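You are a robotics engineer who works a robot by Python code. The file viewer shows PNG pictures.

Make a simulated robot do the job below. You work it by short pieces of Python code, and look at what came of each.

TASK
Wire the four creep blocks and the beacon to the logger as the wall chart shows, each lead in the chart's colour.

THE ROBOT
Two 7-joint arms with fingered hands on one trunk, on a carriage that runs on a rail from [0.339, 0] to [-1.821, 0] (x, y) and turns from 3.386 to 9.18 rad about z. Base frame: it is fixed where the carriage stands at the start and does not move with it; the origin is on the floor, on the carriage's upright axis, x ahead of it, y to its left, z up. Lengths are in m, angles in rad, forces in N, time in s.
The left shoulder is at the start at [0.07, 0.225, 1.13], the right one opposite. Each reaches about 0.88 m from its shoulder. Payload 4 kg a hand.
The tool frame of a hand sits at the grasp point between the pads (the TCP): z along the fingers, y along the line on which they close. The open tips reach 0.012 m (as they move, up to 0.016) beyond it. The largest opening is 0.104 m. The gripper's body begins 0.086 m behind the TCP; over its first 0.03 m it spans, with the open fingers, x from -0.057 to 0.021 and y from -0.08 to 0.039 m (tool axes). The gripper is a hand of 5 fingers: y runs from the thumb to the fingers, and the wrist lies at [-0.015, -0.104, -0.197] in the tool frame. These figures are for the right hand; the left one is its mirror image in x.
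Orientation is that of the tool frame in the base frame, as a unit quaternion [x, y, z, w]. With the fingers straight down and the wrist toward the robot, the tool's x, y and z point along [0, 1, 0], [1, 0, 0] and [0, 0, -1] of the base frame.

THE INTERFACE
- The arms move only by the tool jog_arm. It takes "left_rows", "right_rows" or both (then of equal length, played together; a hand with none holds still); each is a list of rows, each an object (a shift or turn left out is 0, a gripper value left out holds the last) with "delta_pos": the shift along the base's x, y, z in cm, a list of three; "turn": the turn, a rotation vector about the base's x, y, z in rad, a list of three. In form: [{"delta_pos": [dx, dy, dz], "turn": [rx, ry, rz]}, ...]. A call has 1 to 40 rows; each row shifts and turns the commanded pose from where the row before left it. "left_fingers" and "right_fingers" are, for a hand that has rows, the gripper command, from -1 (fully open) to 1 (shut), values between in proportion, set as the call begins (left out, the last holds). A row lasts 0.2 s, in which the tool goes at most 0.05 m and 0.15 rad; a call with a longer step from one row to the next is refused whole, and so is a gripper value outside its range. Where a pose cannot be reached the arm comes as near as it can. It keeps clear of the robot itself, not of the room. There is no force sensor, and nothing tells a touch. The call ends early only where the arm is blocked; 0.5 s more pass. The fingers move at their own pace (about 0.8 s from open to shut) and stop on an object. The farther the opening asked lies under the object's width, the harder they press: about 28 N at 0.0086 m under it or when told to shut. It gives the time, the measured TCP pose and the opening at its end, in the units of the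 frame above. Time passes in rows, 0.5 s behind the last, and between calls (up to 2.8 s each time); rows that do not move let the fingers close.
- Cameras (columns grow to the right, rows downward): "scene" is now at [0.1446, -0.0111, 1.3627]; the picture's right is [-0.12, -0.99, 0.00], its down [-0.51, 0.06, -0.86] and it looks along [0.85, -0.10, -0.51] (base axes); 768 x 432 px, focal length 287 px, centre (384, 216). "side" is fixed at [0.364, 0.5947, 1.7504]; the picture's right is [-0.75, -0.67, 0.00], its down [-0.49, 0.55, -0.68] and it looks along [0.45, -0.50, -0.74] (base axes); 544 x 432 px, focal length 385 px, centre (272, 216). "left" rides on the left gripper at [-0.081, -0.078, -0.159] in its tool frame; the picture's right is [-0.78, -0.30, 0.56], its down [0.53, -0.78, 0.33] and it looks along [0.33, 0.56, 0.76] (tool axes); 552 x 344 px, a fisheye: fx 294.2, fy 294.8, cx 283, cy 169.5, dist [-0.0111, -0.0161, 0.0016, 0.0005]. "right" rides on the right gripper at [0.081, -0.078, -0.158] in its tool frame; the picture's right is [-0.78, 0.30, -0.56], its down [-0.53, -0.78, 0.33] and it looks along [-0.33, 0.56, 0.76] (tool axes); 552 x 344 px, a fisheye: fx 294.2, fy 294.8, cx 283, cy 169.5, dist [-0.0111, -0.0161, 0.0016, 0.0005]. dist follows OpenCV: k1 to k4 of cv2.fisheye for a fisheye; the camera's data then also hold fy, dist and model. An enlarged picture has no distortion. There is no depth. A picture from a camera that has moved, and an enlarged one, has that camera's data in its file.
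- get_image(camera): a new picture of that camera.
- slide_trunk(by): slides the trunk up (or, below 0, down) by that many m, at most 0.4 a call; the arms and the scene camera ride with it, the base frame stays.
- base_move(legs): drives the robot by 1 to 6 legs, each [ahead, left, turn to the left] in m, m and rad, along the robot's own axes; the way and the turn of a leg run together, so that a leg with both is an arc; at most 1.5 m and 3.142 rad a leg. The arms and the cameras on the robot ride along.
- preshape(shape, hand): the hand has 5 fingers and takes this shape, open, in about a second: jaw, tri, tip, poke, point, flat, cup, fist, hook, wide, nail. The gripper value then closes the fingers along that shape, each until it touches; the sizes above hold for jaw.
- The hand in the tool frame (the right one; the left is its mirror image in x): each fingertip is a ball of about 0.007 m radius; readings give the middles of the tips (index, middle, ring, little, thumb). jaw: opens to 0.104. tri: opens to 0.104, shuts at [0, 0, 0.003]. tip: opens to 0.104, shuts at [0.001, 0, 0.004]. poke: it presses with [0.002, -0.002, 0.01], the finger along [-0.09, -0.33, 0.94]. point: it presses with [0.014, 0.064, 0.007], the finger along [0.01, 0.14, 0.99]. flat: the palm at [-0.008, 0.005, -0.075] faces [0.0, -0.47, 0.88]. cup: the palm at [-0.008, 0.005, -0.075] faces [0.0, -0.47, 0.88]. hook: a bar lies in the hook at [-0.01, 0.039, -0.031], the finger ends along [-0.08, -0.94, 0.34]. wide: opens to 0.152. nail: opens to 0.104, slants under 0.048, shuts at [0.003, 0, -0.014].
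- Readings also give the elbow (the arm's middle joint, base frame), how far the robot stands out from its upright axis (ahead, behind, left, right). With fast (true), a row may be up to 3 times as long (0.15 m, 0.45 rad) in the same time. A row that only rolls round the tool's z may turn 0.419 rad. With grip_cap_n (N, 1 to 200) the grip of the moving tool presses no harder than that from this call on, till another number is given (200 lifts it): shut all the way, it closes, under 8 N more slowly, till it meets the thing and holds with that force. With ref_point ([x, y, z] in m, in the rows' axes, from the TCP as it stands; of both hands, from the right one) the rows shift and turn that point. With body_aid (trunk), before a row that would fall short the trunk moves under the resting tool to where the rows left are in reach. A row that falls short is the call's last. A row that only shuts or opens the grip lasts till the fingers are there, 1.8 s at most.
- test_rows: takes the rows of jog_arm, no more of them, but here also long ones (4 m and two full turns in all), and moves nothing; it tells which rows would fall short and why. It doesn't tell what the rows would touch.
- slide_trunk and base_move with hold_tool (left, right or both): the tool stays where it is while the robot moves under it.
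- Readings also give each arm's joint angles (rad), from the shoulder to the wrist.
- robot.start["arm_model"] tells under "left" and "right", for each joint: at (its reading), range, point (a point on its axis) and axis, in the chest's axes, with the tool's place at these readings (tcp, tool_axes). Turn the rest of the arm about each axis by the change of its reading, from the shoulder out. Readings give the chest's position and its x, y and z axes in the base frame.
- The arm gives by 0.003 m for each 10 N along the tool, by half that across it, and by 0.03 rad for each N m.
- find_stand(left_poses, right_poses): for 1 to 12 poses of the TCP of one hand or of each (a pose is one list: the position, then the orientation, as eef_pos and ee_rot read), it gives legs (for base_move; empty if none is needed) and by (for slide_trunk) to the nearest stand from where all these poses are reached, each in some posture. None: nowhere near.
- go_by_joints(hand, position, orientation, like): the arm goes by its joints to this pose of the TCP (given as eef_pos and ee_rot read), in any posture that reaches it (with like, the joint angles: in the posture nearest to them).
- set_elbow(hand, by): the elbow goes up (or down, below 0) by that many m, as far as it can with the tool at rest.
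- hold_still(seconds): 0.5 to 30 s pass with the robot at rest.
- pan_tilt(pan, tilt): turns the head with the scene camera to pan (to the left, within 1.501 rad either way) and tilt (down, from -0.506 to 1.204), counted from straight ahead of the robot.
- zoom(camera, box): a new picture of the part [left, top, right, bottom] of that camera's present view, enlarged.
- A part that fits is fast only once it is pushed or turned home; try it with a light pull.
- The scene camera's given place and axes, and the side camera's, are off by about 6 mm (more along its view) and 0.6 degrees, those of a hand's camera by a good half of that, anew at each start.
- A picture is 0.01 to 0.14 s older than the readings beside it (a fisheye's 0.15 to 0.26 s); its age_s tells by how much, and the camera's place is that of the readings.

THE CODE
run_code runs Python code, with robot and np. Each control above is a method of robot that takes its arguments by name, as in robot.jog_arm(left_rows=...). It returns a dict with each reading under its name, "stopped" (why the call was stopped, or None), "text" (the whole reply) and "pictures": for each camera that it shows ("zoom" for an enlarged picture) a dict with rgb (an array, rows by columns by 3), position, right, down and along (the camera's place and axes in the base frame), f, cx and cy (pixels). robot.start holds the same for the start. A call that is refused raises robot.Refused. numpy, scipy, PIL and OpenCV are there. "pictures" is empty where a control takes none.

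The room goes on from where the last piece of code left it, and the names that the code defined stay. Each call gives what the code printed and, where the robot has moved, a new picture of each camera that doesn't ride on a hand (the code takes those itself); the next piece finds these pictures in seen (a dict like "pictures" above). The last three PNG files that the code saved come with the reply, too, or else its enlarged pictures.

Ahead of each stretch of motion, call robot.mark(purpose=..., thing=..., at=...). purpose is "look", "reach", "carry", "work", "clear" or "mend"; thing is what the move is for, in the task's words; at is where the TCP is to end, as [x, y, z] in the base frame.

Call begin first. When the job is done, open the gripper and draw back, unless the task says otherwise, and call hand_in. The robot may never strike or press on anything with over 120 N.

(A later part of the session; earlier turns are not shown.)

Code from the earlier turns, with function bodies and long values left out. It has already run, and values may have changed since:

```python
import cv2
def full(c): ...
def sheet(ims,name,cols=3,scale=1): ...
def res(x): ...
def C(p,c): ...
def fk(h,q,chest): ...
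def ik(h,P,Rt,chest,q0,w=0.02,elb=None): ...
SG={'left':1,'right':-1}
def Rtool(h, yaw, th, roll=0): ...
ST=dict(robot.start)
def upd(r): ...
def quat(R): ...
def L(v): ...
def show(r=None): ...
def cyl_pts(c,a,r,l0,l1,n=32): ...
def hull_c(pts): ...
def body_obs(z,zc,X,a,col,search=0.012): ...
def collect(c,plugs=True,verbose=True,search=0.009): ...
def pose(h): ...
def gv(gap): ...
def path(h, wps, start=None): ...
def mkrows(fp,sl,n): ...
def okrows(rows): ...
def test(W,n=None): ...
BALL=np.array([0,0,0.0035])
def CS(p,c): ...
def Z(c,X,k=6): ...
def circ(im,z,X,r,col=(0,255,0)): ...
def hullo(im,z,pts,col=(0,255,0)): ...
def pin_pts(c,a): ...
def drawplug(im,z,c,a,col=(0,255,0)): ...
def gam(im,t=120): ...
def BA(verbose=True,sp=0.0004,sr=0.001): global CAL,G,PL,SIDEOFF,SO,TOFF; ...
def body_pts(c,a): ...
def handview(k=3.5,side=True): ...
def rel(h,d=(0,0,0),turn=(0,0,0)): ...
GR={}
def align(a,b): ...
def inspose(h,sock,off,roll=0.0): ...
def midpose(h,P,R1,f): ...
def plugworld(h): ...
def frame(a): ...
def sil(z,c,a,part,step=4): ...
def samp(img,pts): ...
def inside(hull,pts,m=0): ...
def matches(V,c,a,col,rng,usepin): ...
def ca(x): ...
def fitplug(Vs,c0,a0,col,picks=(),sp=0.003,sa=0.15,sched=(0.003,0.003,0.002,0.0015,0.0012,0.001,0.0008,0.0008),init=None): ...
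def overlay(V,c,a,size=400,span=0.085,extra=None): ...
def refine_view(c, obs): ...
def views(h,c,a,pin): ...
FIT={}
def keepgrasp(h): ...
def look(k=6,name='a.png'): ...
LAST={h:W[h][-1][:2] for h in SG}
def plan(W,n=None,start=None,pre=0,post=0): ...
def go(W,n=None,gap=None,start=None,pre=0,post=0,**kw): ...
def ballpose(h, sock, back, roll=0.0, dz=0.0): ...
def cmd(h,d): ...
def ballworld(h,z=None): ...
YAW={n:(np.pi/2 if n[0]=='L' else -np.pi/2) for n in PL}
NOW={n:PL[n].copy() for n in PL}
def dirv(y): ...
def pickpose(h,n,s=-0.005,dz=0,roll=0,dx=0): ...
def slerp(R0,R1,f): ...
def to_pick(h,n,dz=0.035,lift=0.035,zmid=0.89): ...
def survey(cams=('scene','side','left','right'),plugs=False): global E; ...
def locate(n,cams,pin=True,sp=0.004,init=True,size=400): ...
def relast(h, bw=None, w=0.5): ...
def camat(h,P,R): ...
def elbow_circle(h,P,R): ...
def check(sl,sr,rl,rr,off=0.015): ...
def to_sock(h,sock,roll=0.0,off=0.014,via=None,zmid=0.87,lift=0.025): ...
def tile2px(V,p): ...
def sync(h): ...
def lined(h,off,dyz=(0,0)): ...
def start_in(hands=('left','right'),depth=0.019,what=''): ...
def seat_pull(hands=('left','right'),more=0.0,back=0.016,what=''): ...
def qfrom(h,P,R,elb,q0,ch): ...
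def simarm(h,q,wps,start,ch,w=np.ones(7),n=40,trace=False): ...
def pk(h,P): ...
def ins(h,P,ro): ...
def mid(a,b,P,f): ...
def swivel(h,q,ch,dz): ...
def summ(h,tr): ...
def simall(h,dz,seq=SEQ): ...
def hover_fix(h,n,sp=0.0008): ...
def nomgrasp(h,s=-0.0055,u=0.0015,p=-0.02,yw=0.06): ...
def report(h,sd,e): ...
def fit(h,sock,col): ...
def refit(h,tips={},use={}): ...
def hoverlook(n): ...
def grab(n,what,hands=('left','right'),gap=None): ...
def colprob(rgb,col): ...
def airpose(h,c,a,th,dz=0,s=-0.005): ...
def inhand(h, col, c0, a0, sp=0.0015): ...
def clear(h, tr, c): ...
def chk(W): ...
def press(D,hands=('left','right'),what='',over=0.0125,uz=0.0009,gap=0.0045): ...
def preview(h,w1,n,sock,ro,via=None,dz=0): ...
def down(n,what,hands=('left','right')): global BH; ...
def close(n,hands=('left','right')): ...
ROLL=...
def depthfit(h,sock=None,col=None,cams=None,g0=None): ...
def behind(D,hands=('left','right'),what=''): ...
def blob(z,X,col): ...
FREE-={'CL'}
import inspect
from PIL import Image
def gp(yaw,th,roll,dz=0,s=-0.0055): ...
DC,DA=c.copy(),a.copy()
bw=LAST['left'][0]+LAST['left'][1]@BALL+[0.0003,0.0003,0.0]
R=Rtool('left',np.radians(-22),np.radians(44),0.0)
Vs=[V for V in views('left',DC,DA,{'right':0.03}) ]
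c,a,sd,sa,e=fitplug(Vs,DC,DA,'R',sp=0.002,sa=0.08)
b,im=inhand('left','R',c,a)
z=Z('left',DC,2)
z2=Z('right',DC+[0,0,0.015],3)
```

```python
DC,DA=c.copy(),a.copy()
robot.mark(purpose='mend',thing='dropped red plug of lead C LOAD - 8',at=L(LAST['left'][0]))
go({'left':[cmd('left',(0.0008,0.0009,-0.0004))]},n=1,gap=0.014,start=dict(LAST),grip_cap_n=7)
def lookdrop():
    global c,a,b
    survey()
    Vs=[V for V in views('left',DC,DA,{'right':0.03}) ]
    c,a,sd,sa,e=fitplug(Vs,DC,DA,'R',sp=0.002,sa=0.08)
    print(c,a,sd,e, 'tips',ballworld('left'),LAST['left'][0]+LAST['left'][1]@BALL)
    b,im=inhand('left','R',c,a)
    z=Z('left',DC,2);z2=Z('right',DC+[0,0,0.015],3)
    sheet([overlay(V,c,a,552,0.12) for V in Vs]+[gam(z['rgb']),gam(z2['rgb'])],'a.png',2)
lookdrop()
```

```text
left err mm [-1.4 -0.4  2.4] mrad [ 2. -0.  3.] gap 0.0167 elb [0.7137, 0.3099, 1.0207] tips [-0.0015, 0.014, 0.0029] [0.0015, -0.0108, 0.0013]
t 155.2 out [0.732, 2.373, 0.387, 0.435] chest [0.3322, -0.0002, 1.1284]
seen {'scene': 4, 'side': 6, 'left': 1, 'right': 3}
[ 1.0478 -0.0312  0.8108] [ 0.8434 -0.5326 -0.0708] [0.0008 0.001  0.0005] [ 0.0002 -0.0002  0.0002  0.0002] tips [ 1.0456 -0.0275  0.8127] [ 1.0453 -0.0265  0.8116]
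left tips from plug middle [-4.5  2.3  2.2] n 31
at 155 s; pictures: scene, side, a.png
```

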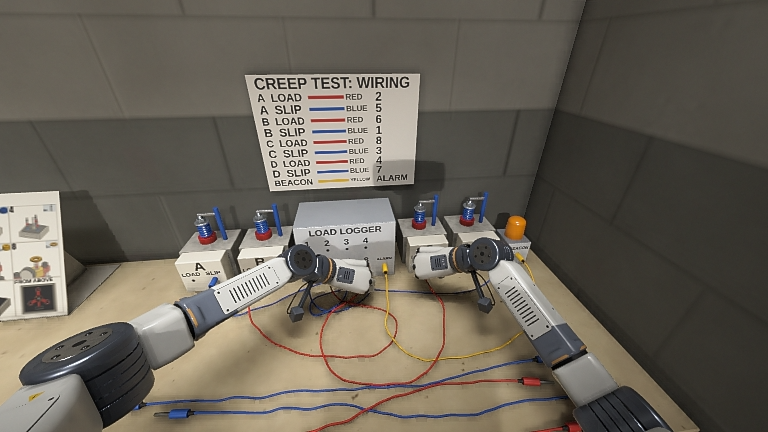

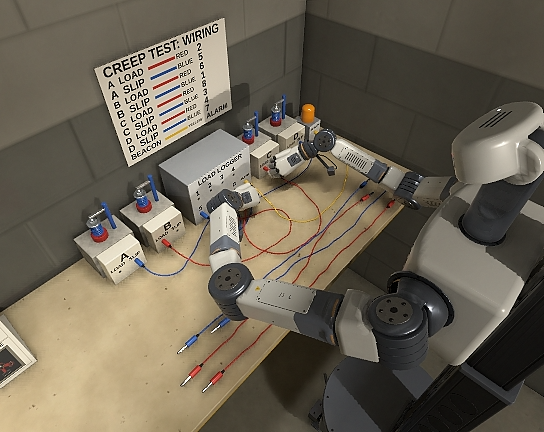

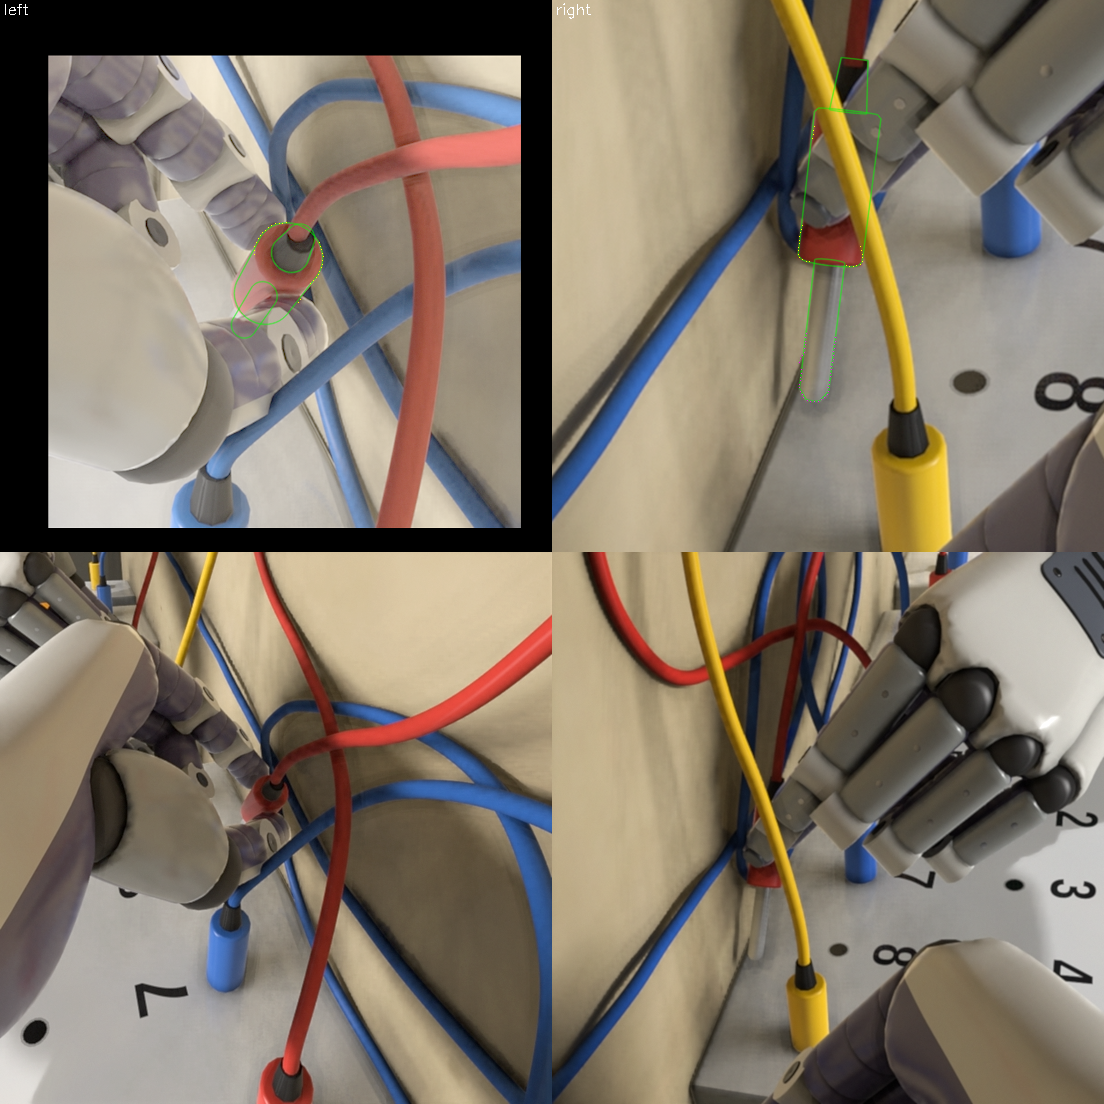

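```python
relast('left',ballworld('left'),0.0)
P,R=LAST['left'];bw=ballworld('left');Pn=bw-R@BALL
GR['left']=(R.T@(c-Pn),R.T@a);print(GR['left'],nomgrasp('left'))
e=inspose('left','8',0.014,0.2);print(e)
W={'left':[(Pn+[-0.004,-0.003,0.012],slerp(R,e[1],0.15),1.6),(Pn+[-0.014,-0.010,0.026],slerp(R,e[1],0.6)),e]}
print(chk(W))
```

```text
(array([0.0012, 0.0026, 0.0073]), array([0.6569, 0.1789, 0.7324])) (array([ 0.0028, -0.0003,  0.0084]), array([ 0.7076, -0.0599,  0.704 ]))
(array([ 1.0248, -0.0398,  0.8435]), array([[ 0.6569,  0.1789,  0.7324],
       [-0.0283, -0.9649,  0.2611],
       [ 0.7534, -0.1923, -0.6288]]))
left elb |y|max 0.321 zmin 1.020 x@ 0.71 q4max 1.39 q3 -1.83 q5 0.63..1.97 q7 -1.89..-0.18 q6 -0.76..end -0.76 end elb [0.7311 0.289  1.0679] bench clearance 0.116
True
at 155 s; pictures: none, as the robot has not moved
```

```python
robot.mark(purpose='carry',thing='red plug to logger socket 8',at=L(e[0]))
go(W,n=8,gap=0.0,start=dict(LAST),grip_cap_n=8)
survey()
ims=fit('left','8','R')
b,im=inhand('left','R',*FIT['left'][:2])
sheet(ims+[cv2.resize(im,(390,390))],'a.png',3,1.25)
```

```text
left err mm [-0.9  0.   1.2] mrad [-2. -2. -3.] gap 0.0153 elb [0.7357, 0.2917, 1.0791] tips [-0.0008, 0.0133, 0.0029] [0.0005, -0.0111, 0.0014]
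t 157.3 out [0.733, 2.373, 0.363, 0.435] chest [0.3307, -0.0001, 1.1278]
seen {'scene': 4, 'side': 7, 'left': 3, 'right': 3}
left 8 tip-socket mm [-14.8   0.5   0.4] sd [0.5 0.6 0.4] yaw,pitch deg [1.2 0.9] shifts [ 0.4 -0.1  0.4  0.2  0.   0.   0.   0. ] q6 -0.738
left tips from plug middle [-2.8  1.8  2.7] n 48
at 157 s; pictures: scene, side, a.png
```

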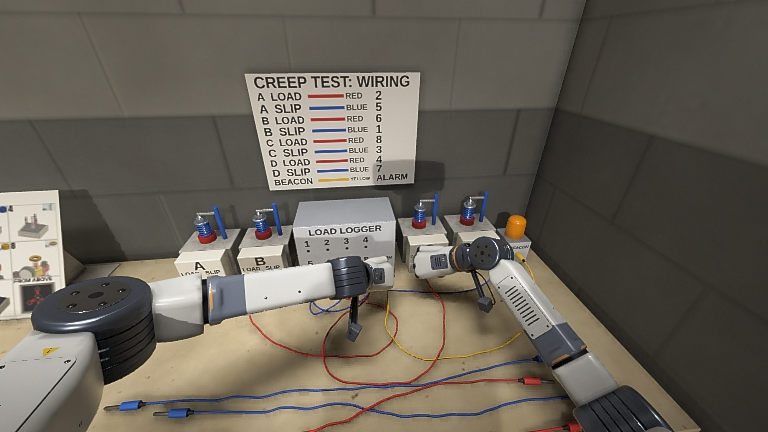

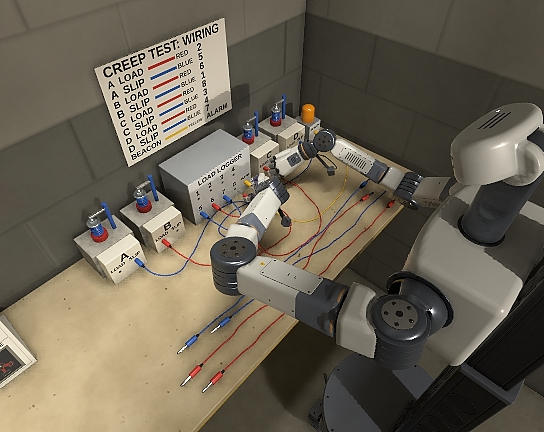

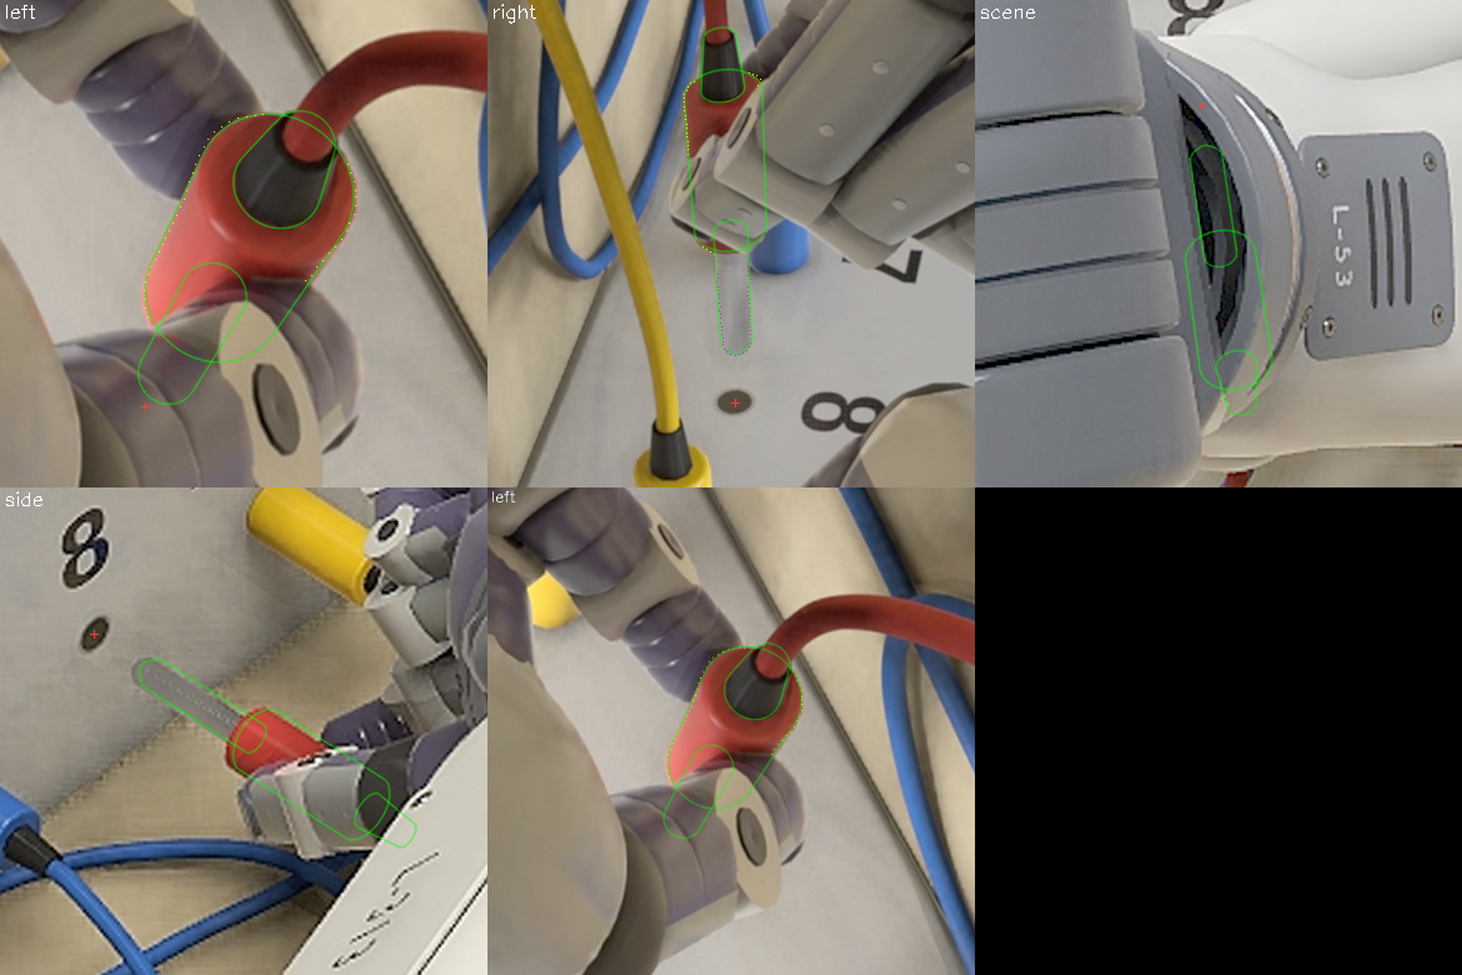

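```python
ims=refit('left',use={'side':0.02})
sheet([ims[0],ims[1],ims[3]],'a.png',3,1.25)
```

```text
left 8 tip-socket mm [-14.4   1.    0.4] sd [0.4 0.4 0.3] yaw,pitch deg [1.6 0.9] shifts [ 0.3 -0.3  0.3  0.2 -0.  -0.  -0.3 -0. ] q6 -0.738
at 157 s; pictures: a.png
```

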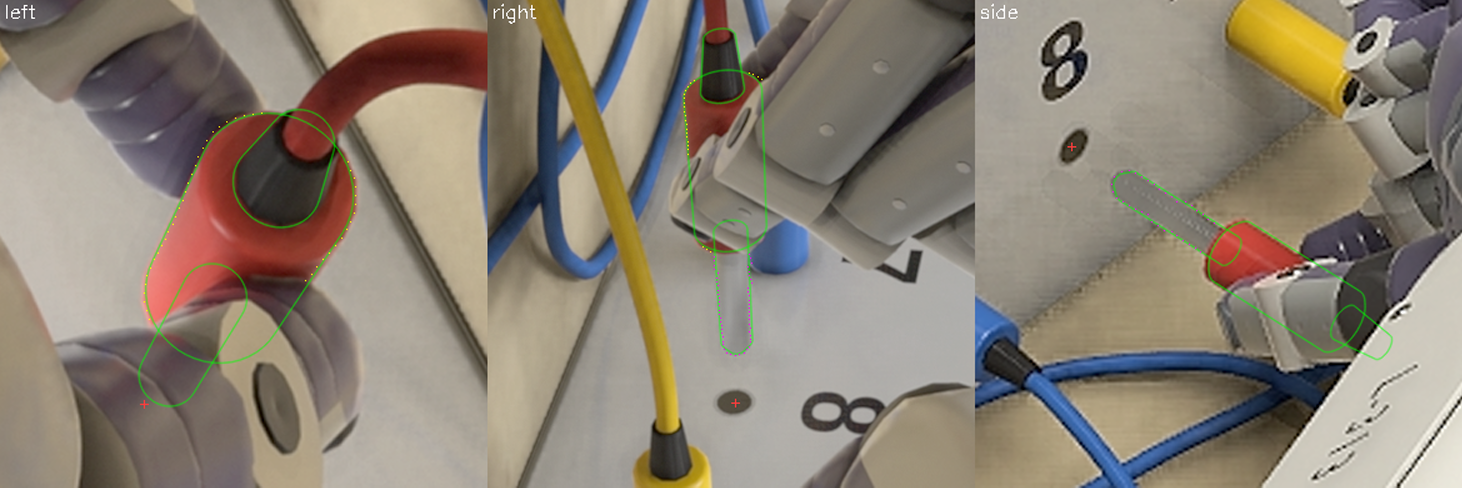

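```python
D=start_in(('left',),depth=0.015,what='red plug into logger socket 8')
print(D)
look()
```

```text
left err mm [-2.2 -1.5 -0. ] mrad [ 2.  2. -3.] gap 0.0155 elb [0.7357, 0.2732, 1.0805] tips [-0.0006, 0.0129, 0.0031] [-0.0014, -0.0109, 0.0022]
t 159.3 out [0.737, 2.373, 0.35, 0.435] chest [0.3315, -0.0001, 1.1275]
seen {'scene': 2, 'side': 6, 'left': 1, 'right': 2}
left 8 body to panel mm 18.4 sd 0.5 yaw,pitch [0.6 0.4] yz [-0.1 -0.1] tips from rear face [14.9  1.   2.4]
{'left': (np.float64(0.018400245358786718), [array([[[ 59,  50,  57],
        [ 61,  51,  58],
        [ 63,  54,  61],
        ...,
        [109,  96,  71],
        [110,  96,  72],
        [111,  97,  73]],

       [[ 59,  50,  57],
        [ 62,  53,  58],
        [ 65,  55,  62],
        ...,
        [108,  95,  70],
        [110,  96,  71],
        [111,  97,  73]],

       [[ 61,  51,  57],
        [ 63,  54,  59],
        [ 65,  55,  61],
        ...,
        [107,  94,  68],
        [109,  95,  71],
        [111,  97,  73]],

       ...,

       [[145, 141, 131],
        [146, 142, 131],
        [148, 142, 131],
        ...,
        [163, 157, 145],
        [163, 157, 144],
        [163, 157, 145]],

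       [[146, 142, 132],
        [148, 144, 133],
        [148, 143, 132],
        ...,
        [163, 156, 144],
        [163, 156, 144],
        [163, 157, 144]],

       [[145, 141, 131],
        [147, 143, 132],
        [148, 144, 132],
        ...,
        [163, 157, 145],
        [163, 155, 144],
        [163, 156, 144]]], shape=(400, 400, 3), dtype=uint8), array([[[ 45,  61,  85],
        [ 78,  83,  95],
        [120, 119, 116],
        ...,
        [102,  96,  82],
        [ 97,  91,  79],
        [ 94,  87,  75]],

       [[ 45,  61,  83],
        [ 79,  83,  95],
        [121, 118, 116],
        ...,
        [ 98,  92,  79],
        [ 94,  87,  75],
        [ 94,  87,  75]],

       [[ 48,  62,  85],
        [ 82,  86,  96],
        [123, 120, 117],
        ...,
        [ 96,  90,  78],
        [ 94,  87,  73],
        [ 91,  85,  72]],

       ...,

       [[149, 145, 140],
        [149, 146, 141],
        [150, 147, 141],
        ...,
        [168, 156, 135],
        [168, 157, 135],
        [168, 157, 134]],

       [[149, 145, 139],
        [150, 146, 141],
        [150, 148, 142],
        ...,
        [167, 156, 135],
        [167, 156, 134],
        [167, 157, 134]],

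       [[150, 146, 140],
        [150, 147, 140],
        [151, 149, 142],
        ...,
        [167, 156, 135],
        [167, 156, 134],
        [167, 156, 134]]], shape=(400, 400, 3), dtype=uint8), array([[[160, 155, 148],
        [160, 155, 148],
        [160, 155, 149],
        ...,
        [125, 123, 121],
        [125, 123, 122],
        [122, 121, 119]],

       [[161, 156, 149],
        [161, 156, 149],
        [161, 156, 149],
        ...,
        [123, 122, 120],
        [122, 121, 119],
        [121, 120, 118]],

       [[161, 156, 150],
        [161, 156, 150],
        [161, 156, 150],
        ...,
        [120, 119, 117],
        [119, 118, 116],
        [119, 118, 116]],

       ...,

       [[131, 118,  94],
        [135, 121,  97],
        [137, 124, 101],
        ...,
        [235, 232, 220],
        [235, 232, 220],
        [235, 232, 220]],

       [[134, 120,  96],
        [136, 123, 100],
        [139, 126, 102],
        ...,
        [235, 231, 220],
        [235, 232, 220],
        [235, 232, 220]],

       [[135, 122,  97],
        [137, 125, 100],
        [140, 127, 103],
        ...,
        [235, 231, 220],
        [235, 231, 220],
        [235, 231, 220]]], shape=(400, 400, 3), dtype=uint8)], array([0.0149, 0.001 , 0.0024]))}
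at 159 s; pictures: scene, side, a.png
```

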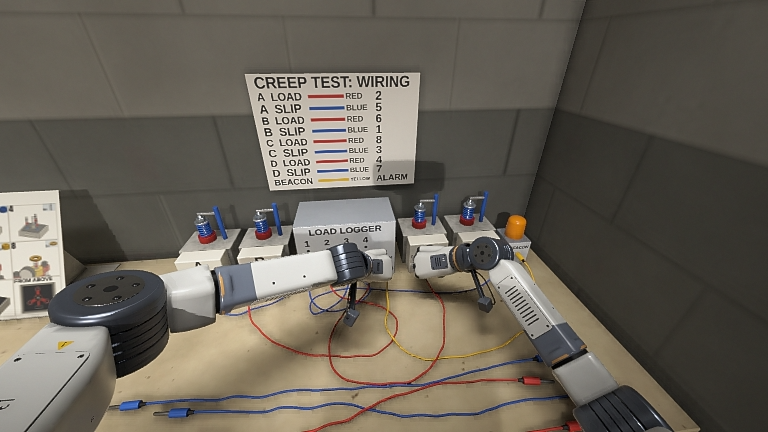

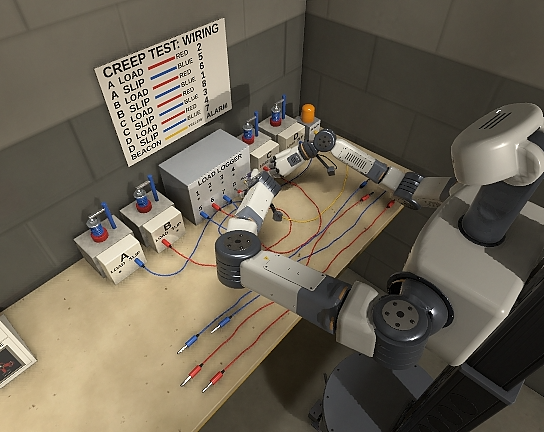

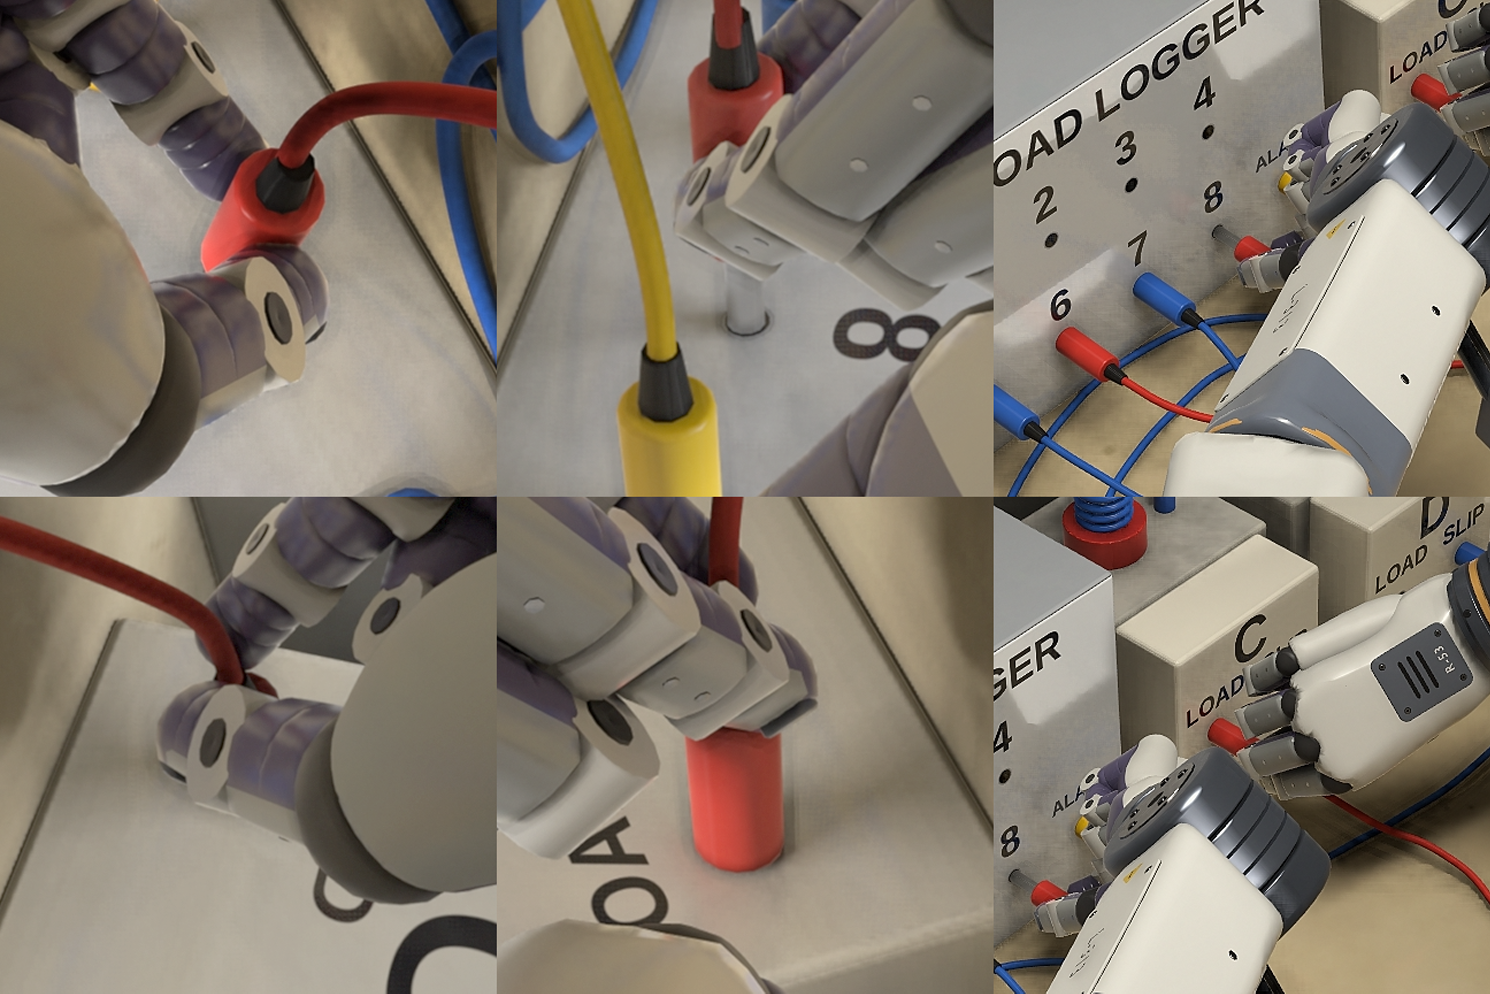

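```python
FREE-={'8'}
ROLL['left']=0.2
D=behind(D,('left',),what='red plug in logger socket 8')
sheet(D['left'][1],'a.png',3,1.2)
```

```text
left err mm [ 1.  -0.9  0.9] mrad [ 0. -0.  0.] gap 0.018 elb [0.7341, 0.2961, 1.0938] tips [-0.0002, 0.0161, 0.0038] [-0.0002, -0.0161, 0.0027]
t 160.8 out [0.733, 2.373, 0.371, 0.435] chest [0.3316, -0.0002, 1.127]
seen {'scene': 1, 'side': 6, 'left': 2, 'right': 2}
left 8 body to panel mm 17.6 sd 0.5 yaw,pitch [0.1 0.9] yz [-0.1 -0.7] tips from rear face [-8.2 -0.1  1.8]
at 161 s; pictures: scene, side, a.png
```

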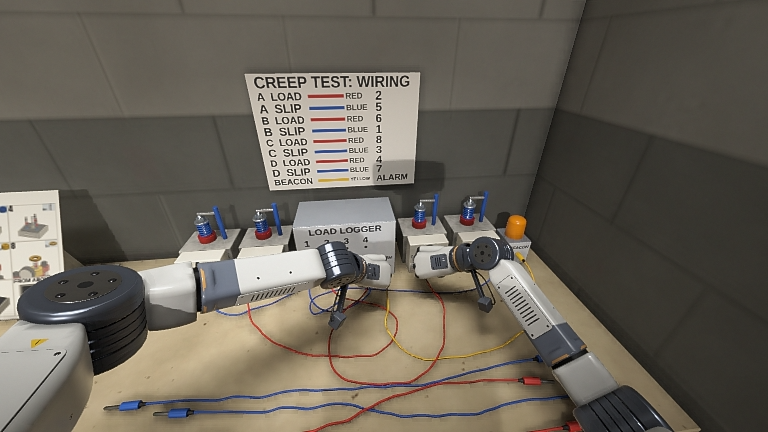

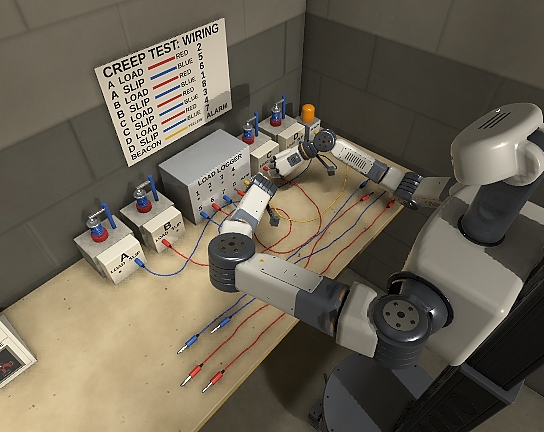

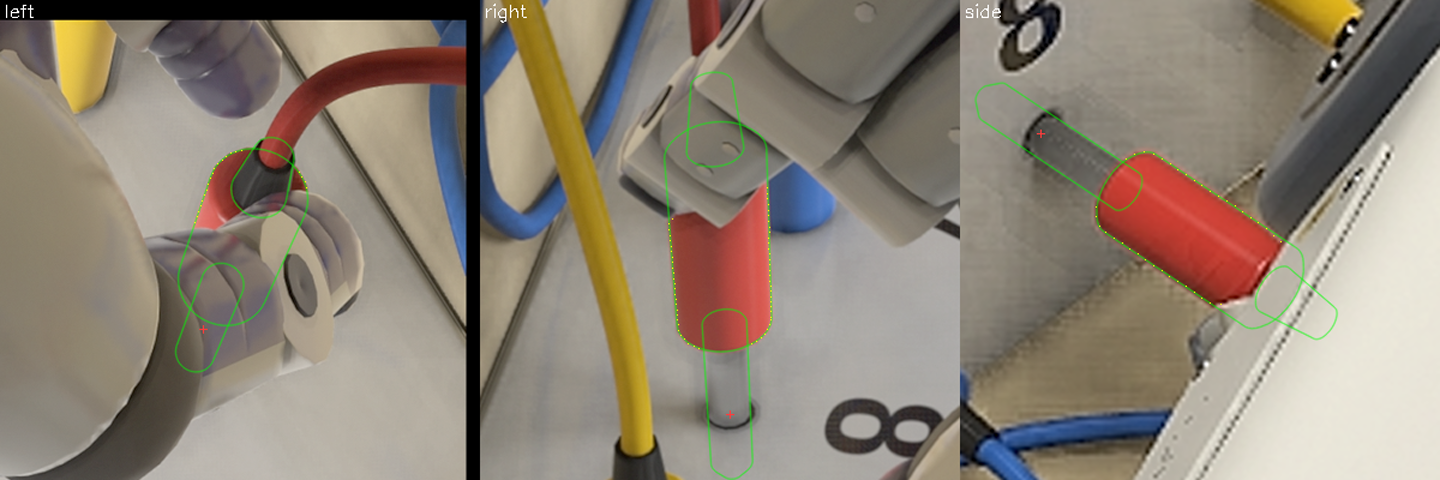

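```python
D=press(D,('left',),what='red plug home in logger socket 8')
sheet(D['left'][1],'a.png',3,1.2)
```

```text
left err mm [-8.9 -3.3  3.1] mrad [-2.  6.  2.] gap 0.0049 elb [0.7361, 0.2754, 1.0964] tips [-0.0018, 0.0052, 0.0028] [-0.0045, -0.0112, 0.003]
t 164.1 out [0.737, 2.373, 0.352, 0.435] chest [0.3283, -0.001, 1.1298]
seen {'scene': 0, 'side': 6, 'left': 2, 'right': 2}
left 8 body to panel mm -0.6 sd 0.5 yaw,pitch [-0.1  0.6] yz [ 0.1 -0.4] tips from rear face [-2.2 -3.1  3. ]
at 164 s; pictures: scene, side, a.png
```

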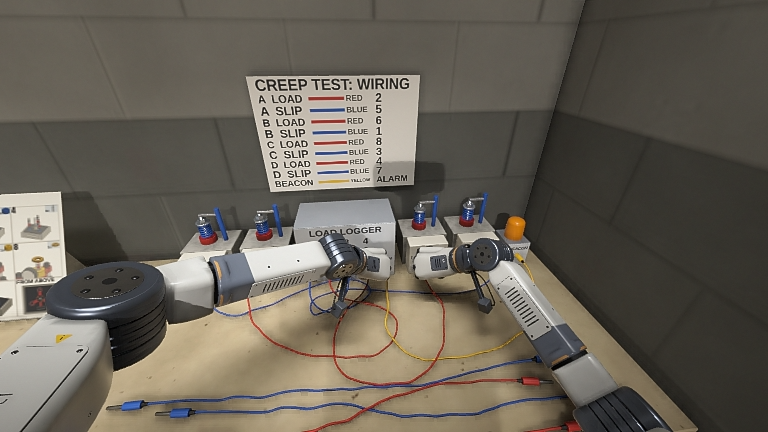

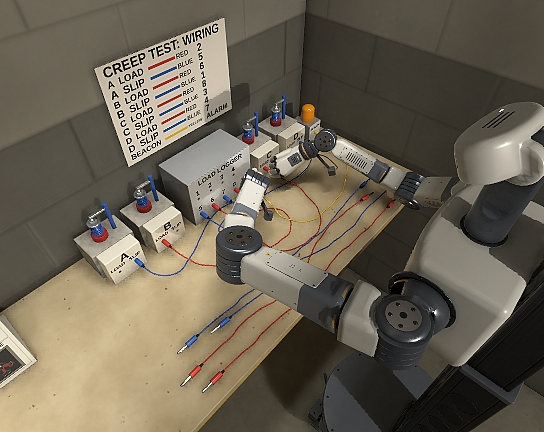

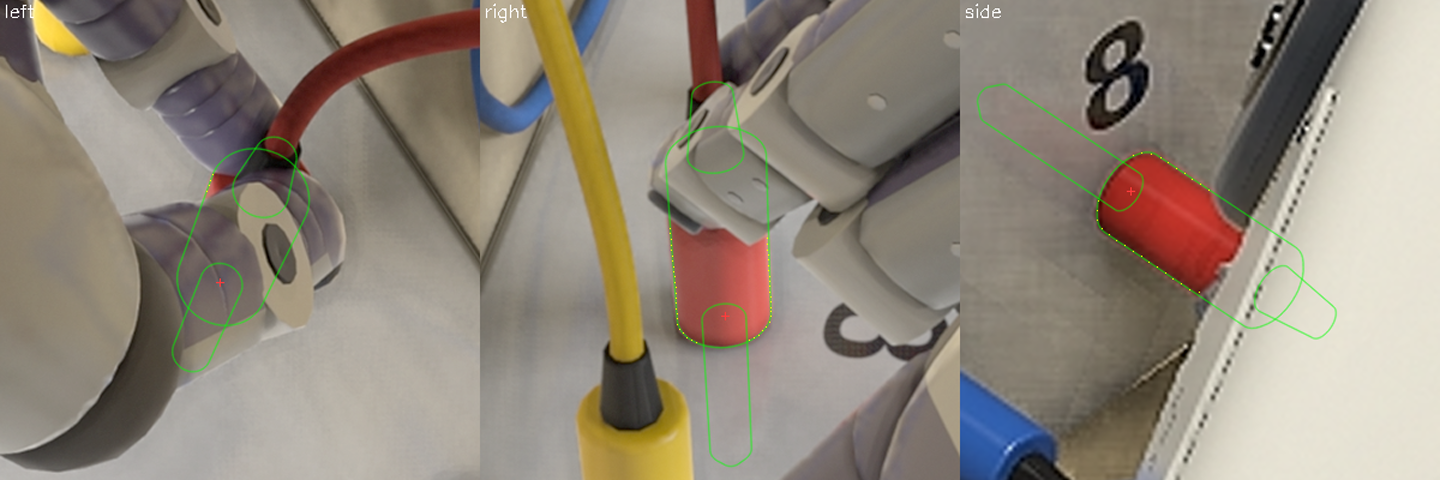

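```python
D=seat_pull(('left',),back=0.0165,what='light pull on red plug in socket 8')
print({k:np.round(v,3) for k,v in NOW.items() if k[1:] in('B3','R3','B4','R4')},{k:round(np.degrees(v),1) for k,v in YAW.items() if k[1:] in('B3','R3','B4','R4')})
ims=D['left'][1]
sheet(ims,'a.png',3,1.0)
z=full('scene');Image.fromarray(cv2.resize(gam(z['rgb']),None,fx=2,fy=2,interpolation=cv2.INTER_CUBIC)).save('b.png')
```

```text
left err mm [ 1.2 -0.2  1.6] mrad [-1.  1.  2.] gap 0.0015 elb [0.7364, 0.279, 1.095] tips [-0.0007, 0.0082, 0.0036] [0.0, -0.0095, 0.0026]
t 165.2 out [0.734, 2.373, 0.36, 0.435] chest [0.3303, -0.0008, 1.1301]
seen {'scene': 1, 'side': 6, 'left': 2, 'right': 2}
left 8 body to panel mm -0.6 sd 0.5 yaw,pitch [-0.   0.9] yz [ 0.2 -0.3] tips from rear face [-9.1 -0.1  1.4]
{'LB3': array([0.798, 0.406, 0.808]), 'LB4': array([0.774, 0.314, 0.808]), 'LR3': array([0.732, 0.45 , 0.808]), 'LR4': array([0.682, 0.426, 0.808]), 'RB3': array([ 0.79 , -0.387,  0.808]), 'RR3': array([ 0.749, -0.332,  0.808]), 'RB4': array([ 0.71 , -0.473,  0.808]), 'RR4': array([ 0.668, -0.366,  0.808])} {'LB3': np.float64(90.0), 'LB4': np.float64(90.0), 'LR3': np.float64(90.0), 'LR4': np.float64(90.0), 'RB3': np.float64(-90.0), 'RR3': np.float64(-90.0), 'RB4': np.float64(-90.0), 'RR4': np.float64(-90.0)}
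at 165 s; pictures: scene, side, a.png, b.png
```

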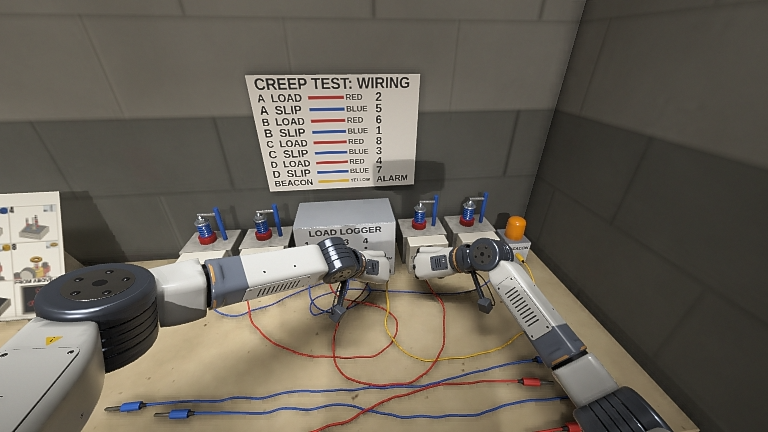

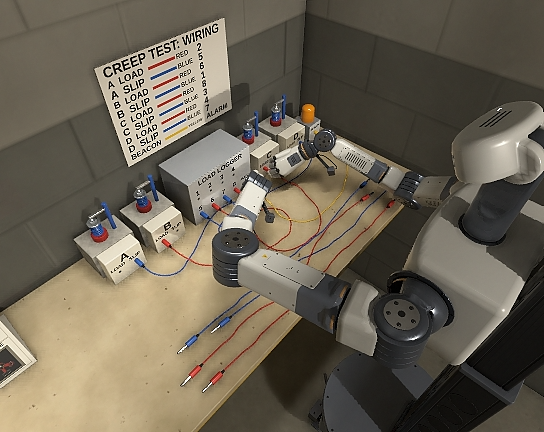

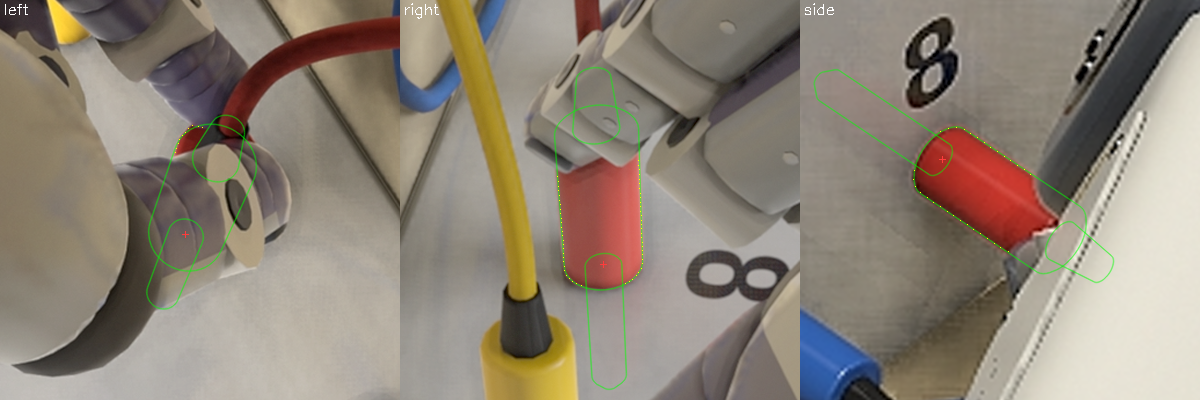

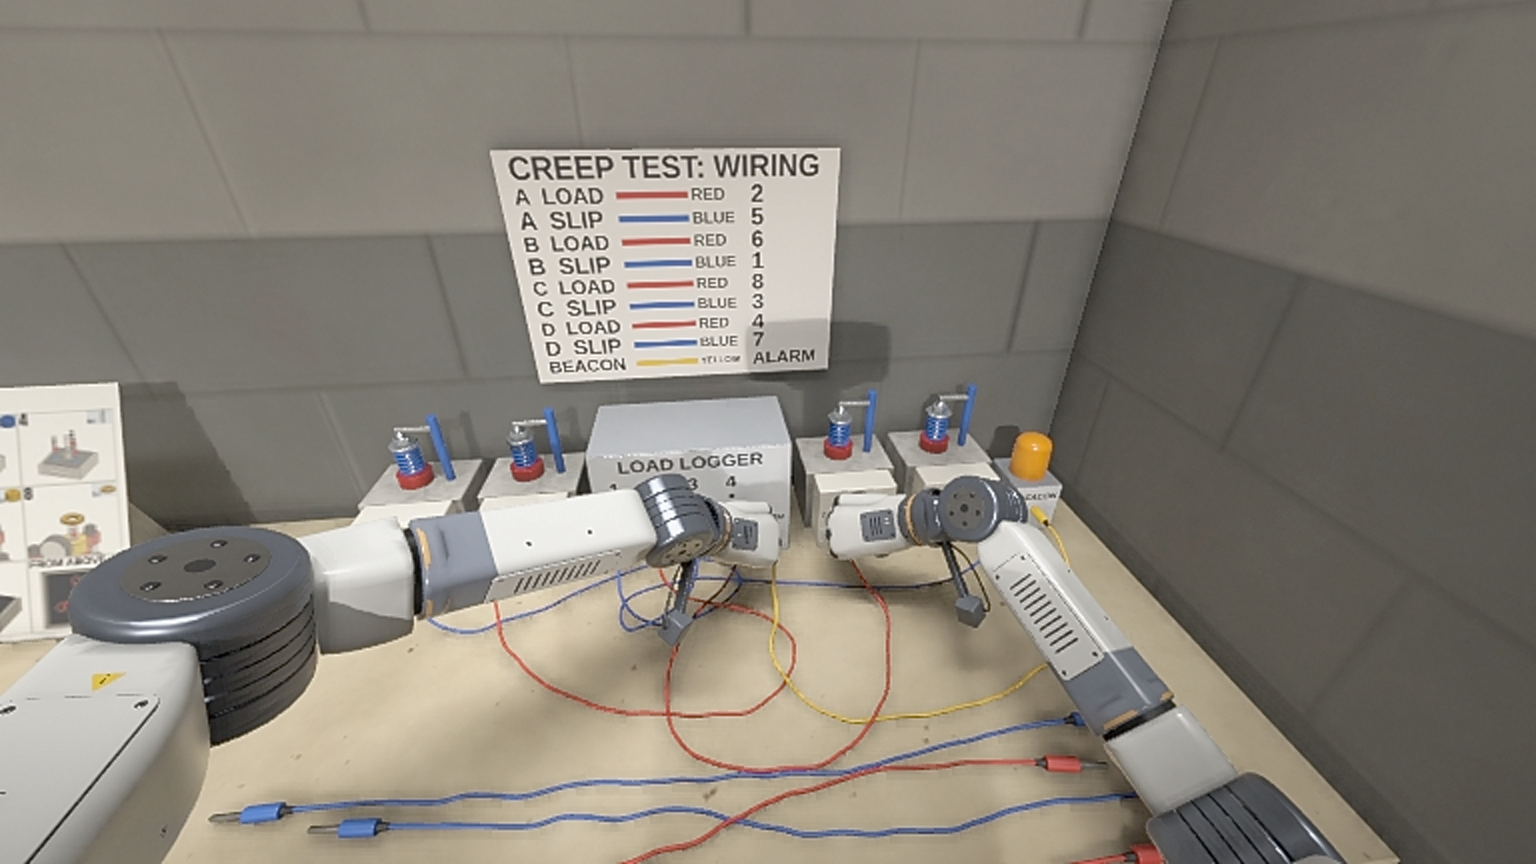

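```python
survey()
ims=locate('LB3',['scene','side'])+locate('RB3',['side'])
sheet(ims,'a.png',3)
Wp={h:to_pick(h,('L' if h=='left' else 'R')+'B3') for h in SG}
print(chk(Wp))
for ro in (0,0.1,0.2):
    preview('left',Wp['left'],'LB3','BS',ro)
for ro in (-0.1,0,0.1,0.2):
    preview('right',Wp['right'],'RB3','1',ro,via=[((0.93,-0.18,0.90),0.5),((1.0,0.04,0.90),0.95)])
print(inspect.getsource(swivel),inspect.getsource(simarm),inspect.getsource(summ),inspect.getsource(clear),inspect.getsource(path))
print(robot.start['arm_model']['left'])
```

```text
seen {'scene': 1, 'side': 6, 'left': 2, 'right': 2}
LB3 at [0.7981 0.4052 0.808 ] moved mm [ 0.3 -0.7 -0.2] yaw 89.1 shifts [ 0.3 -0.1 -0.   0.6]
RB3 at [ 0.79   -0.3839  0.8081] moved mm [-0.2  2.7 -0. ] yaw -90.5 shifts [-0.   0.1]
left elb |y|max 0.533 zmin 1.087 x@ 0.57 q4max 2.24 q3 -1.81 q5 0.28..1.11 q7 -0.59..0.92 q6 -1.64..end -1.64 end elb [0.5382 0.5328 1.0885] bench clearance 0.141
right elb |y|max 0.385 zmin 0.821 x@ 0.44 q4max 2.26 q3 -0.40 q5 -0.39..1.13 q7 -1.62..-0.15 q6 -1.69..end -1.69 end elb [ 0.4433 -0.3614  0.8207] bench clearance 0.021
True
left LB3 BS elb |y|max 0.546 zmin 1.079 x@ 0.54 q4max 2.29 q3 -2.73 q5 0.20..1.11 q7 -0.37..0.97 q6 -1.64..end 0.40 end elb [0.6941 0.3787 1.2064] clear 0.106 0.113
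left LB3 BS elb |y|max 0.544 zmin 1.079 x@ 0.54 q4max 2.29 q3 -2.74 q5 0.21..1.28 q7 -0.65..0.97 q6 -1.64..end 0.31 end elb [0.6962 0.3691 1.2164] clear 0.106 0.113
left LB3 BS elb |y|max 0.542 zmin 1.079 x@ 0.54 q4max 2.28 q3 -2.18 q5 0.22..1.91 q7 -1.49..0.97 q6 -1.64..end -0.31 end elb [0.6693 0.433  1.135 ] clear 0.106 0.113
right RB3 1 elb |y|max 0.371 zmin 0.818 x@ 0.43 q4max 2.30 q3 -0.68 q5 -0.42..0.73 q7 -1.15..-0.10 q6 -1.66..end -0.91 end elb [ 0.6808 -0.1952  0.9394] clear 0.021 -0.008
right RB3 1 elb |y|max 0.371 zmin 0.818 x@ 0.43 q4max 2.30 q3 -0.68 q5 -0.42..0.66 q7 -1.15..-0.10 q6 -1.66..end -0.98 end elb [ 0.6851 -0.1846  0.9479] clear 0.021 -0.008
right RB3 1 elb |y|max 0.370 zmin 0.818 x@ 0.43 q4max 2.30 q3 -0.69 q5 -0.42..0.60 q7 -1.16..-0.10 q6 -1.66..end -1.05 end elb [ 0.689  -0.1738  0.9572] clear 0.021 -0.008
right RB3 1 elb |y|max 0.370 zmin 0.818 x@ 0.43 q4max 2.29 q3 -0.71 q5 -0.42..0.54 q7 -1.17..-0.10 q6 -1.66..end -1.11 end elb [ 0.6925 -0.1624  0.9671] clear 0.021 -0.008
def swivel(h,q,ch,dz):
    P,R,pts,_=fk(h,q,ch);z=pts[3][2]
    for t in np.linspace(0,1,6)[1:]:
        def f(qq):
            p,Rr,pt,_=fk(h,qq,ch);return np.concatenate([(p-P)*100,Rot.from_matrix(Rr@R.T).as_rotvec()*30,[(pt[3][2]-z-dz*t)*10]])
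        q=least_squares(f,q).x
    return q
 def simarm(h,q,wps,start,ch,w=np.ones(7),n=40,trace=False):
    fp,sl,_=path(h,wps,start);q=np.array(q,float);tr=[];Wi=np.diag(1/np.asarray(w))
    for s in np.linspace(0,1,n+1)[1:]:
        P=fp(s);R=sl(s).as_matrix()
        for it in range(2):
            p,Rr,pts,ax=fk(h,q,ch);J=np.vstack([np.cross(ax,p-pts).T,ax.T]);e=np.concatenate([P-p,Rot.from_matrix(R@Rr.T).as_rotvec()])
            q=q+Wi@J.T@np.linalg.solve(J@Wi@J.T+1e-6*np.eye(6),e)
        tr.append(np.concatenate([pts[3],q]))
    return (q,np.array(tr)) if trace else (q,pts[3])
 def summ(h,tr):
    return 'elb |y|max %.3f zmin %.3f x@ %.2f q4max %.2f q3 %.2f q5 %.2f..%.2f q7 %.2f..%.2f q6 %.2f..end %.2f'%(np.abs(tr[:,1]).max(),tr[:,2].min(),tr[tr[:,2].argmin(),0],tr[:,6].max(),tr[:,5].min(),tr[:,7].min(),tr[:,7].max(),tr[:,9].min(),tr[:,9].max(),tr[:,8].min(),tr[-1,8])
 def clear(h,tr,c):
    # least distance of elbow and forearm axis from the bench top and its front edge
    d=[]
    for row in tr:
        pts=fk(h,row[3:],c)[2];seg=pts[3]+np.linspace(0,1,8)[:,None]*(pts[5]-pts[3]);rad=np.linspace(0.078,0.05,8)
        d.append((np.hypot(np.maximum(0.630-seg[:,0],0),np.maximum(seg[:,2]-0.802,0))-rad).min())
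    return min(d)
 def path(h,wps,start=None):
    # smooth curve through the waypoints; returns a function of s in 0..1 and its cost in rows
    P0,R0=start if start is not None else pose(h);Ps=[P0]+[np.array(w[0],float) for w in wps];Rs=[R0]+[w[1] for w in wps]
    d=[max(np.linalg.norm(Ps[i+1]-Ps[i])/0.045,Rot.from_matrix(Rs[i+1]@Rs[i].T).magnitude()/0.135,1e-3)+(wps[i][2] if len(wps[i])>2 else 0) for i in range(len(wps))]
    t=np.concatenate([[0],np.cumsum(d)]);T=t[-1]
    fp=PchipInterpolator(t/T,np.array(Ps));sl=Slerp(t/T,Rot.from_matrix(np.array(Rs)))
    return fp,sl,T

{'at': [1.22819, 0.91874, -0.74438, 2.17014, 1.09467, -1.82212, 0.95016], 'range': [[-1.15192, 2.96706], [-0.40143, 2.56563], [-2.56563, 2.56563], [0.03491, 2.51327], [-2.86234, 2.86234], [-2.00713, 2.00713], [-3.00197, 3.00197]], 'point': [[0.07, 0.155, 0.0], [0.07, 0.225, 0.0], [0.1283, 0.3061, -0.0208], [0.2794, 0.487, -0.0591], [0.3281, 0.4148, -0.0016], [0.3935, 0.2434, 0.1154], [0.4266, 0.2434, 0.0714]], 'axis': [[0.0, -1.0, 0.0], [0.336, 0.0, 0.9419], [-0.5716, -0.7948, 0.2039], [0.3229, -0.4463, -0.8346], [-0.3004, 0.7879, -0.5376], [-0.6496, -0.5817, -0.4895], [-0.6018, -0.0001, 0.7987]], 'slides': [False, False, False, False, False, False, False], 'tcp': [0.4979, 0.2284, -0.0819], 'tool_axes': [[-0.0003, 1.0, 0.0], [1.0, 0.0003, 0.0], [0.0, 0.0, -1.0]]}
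at 165 s; pictures: a.png
```

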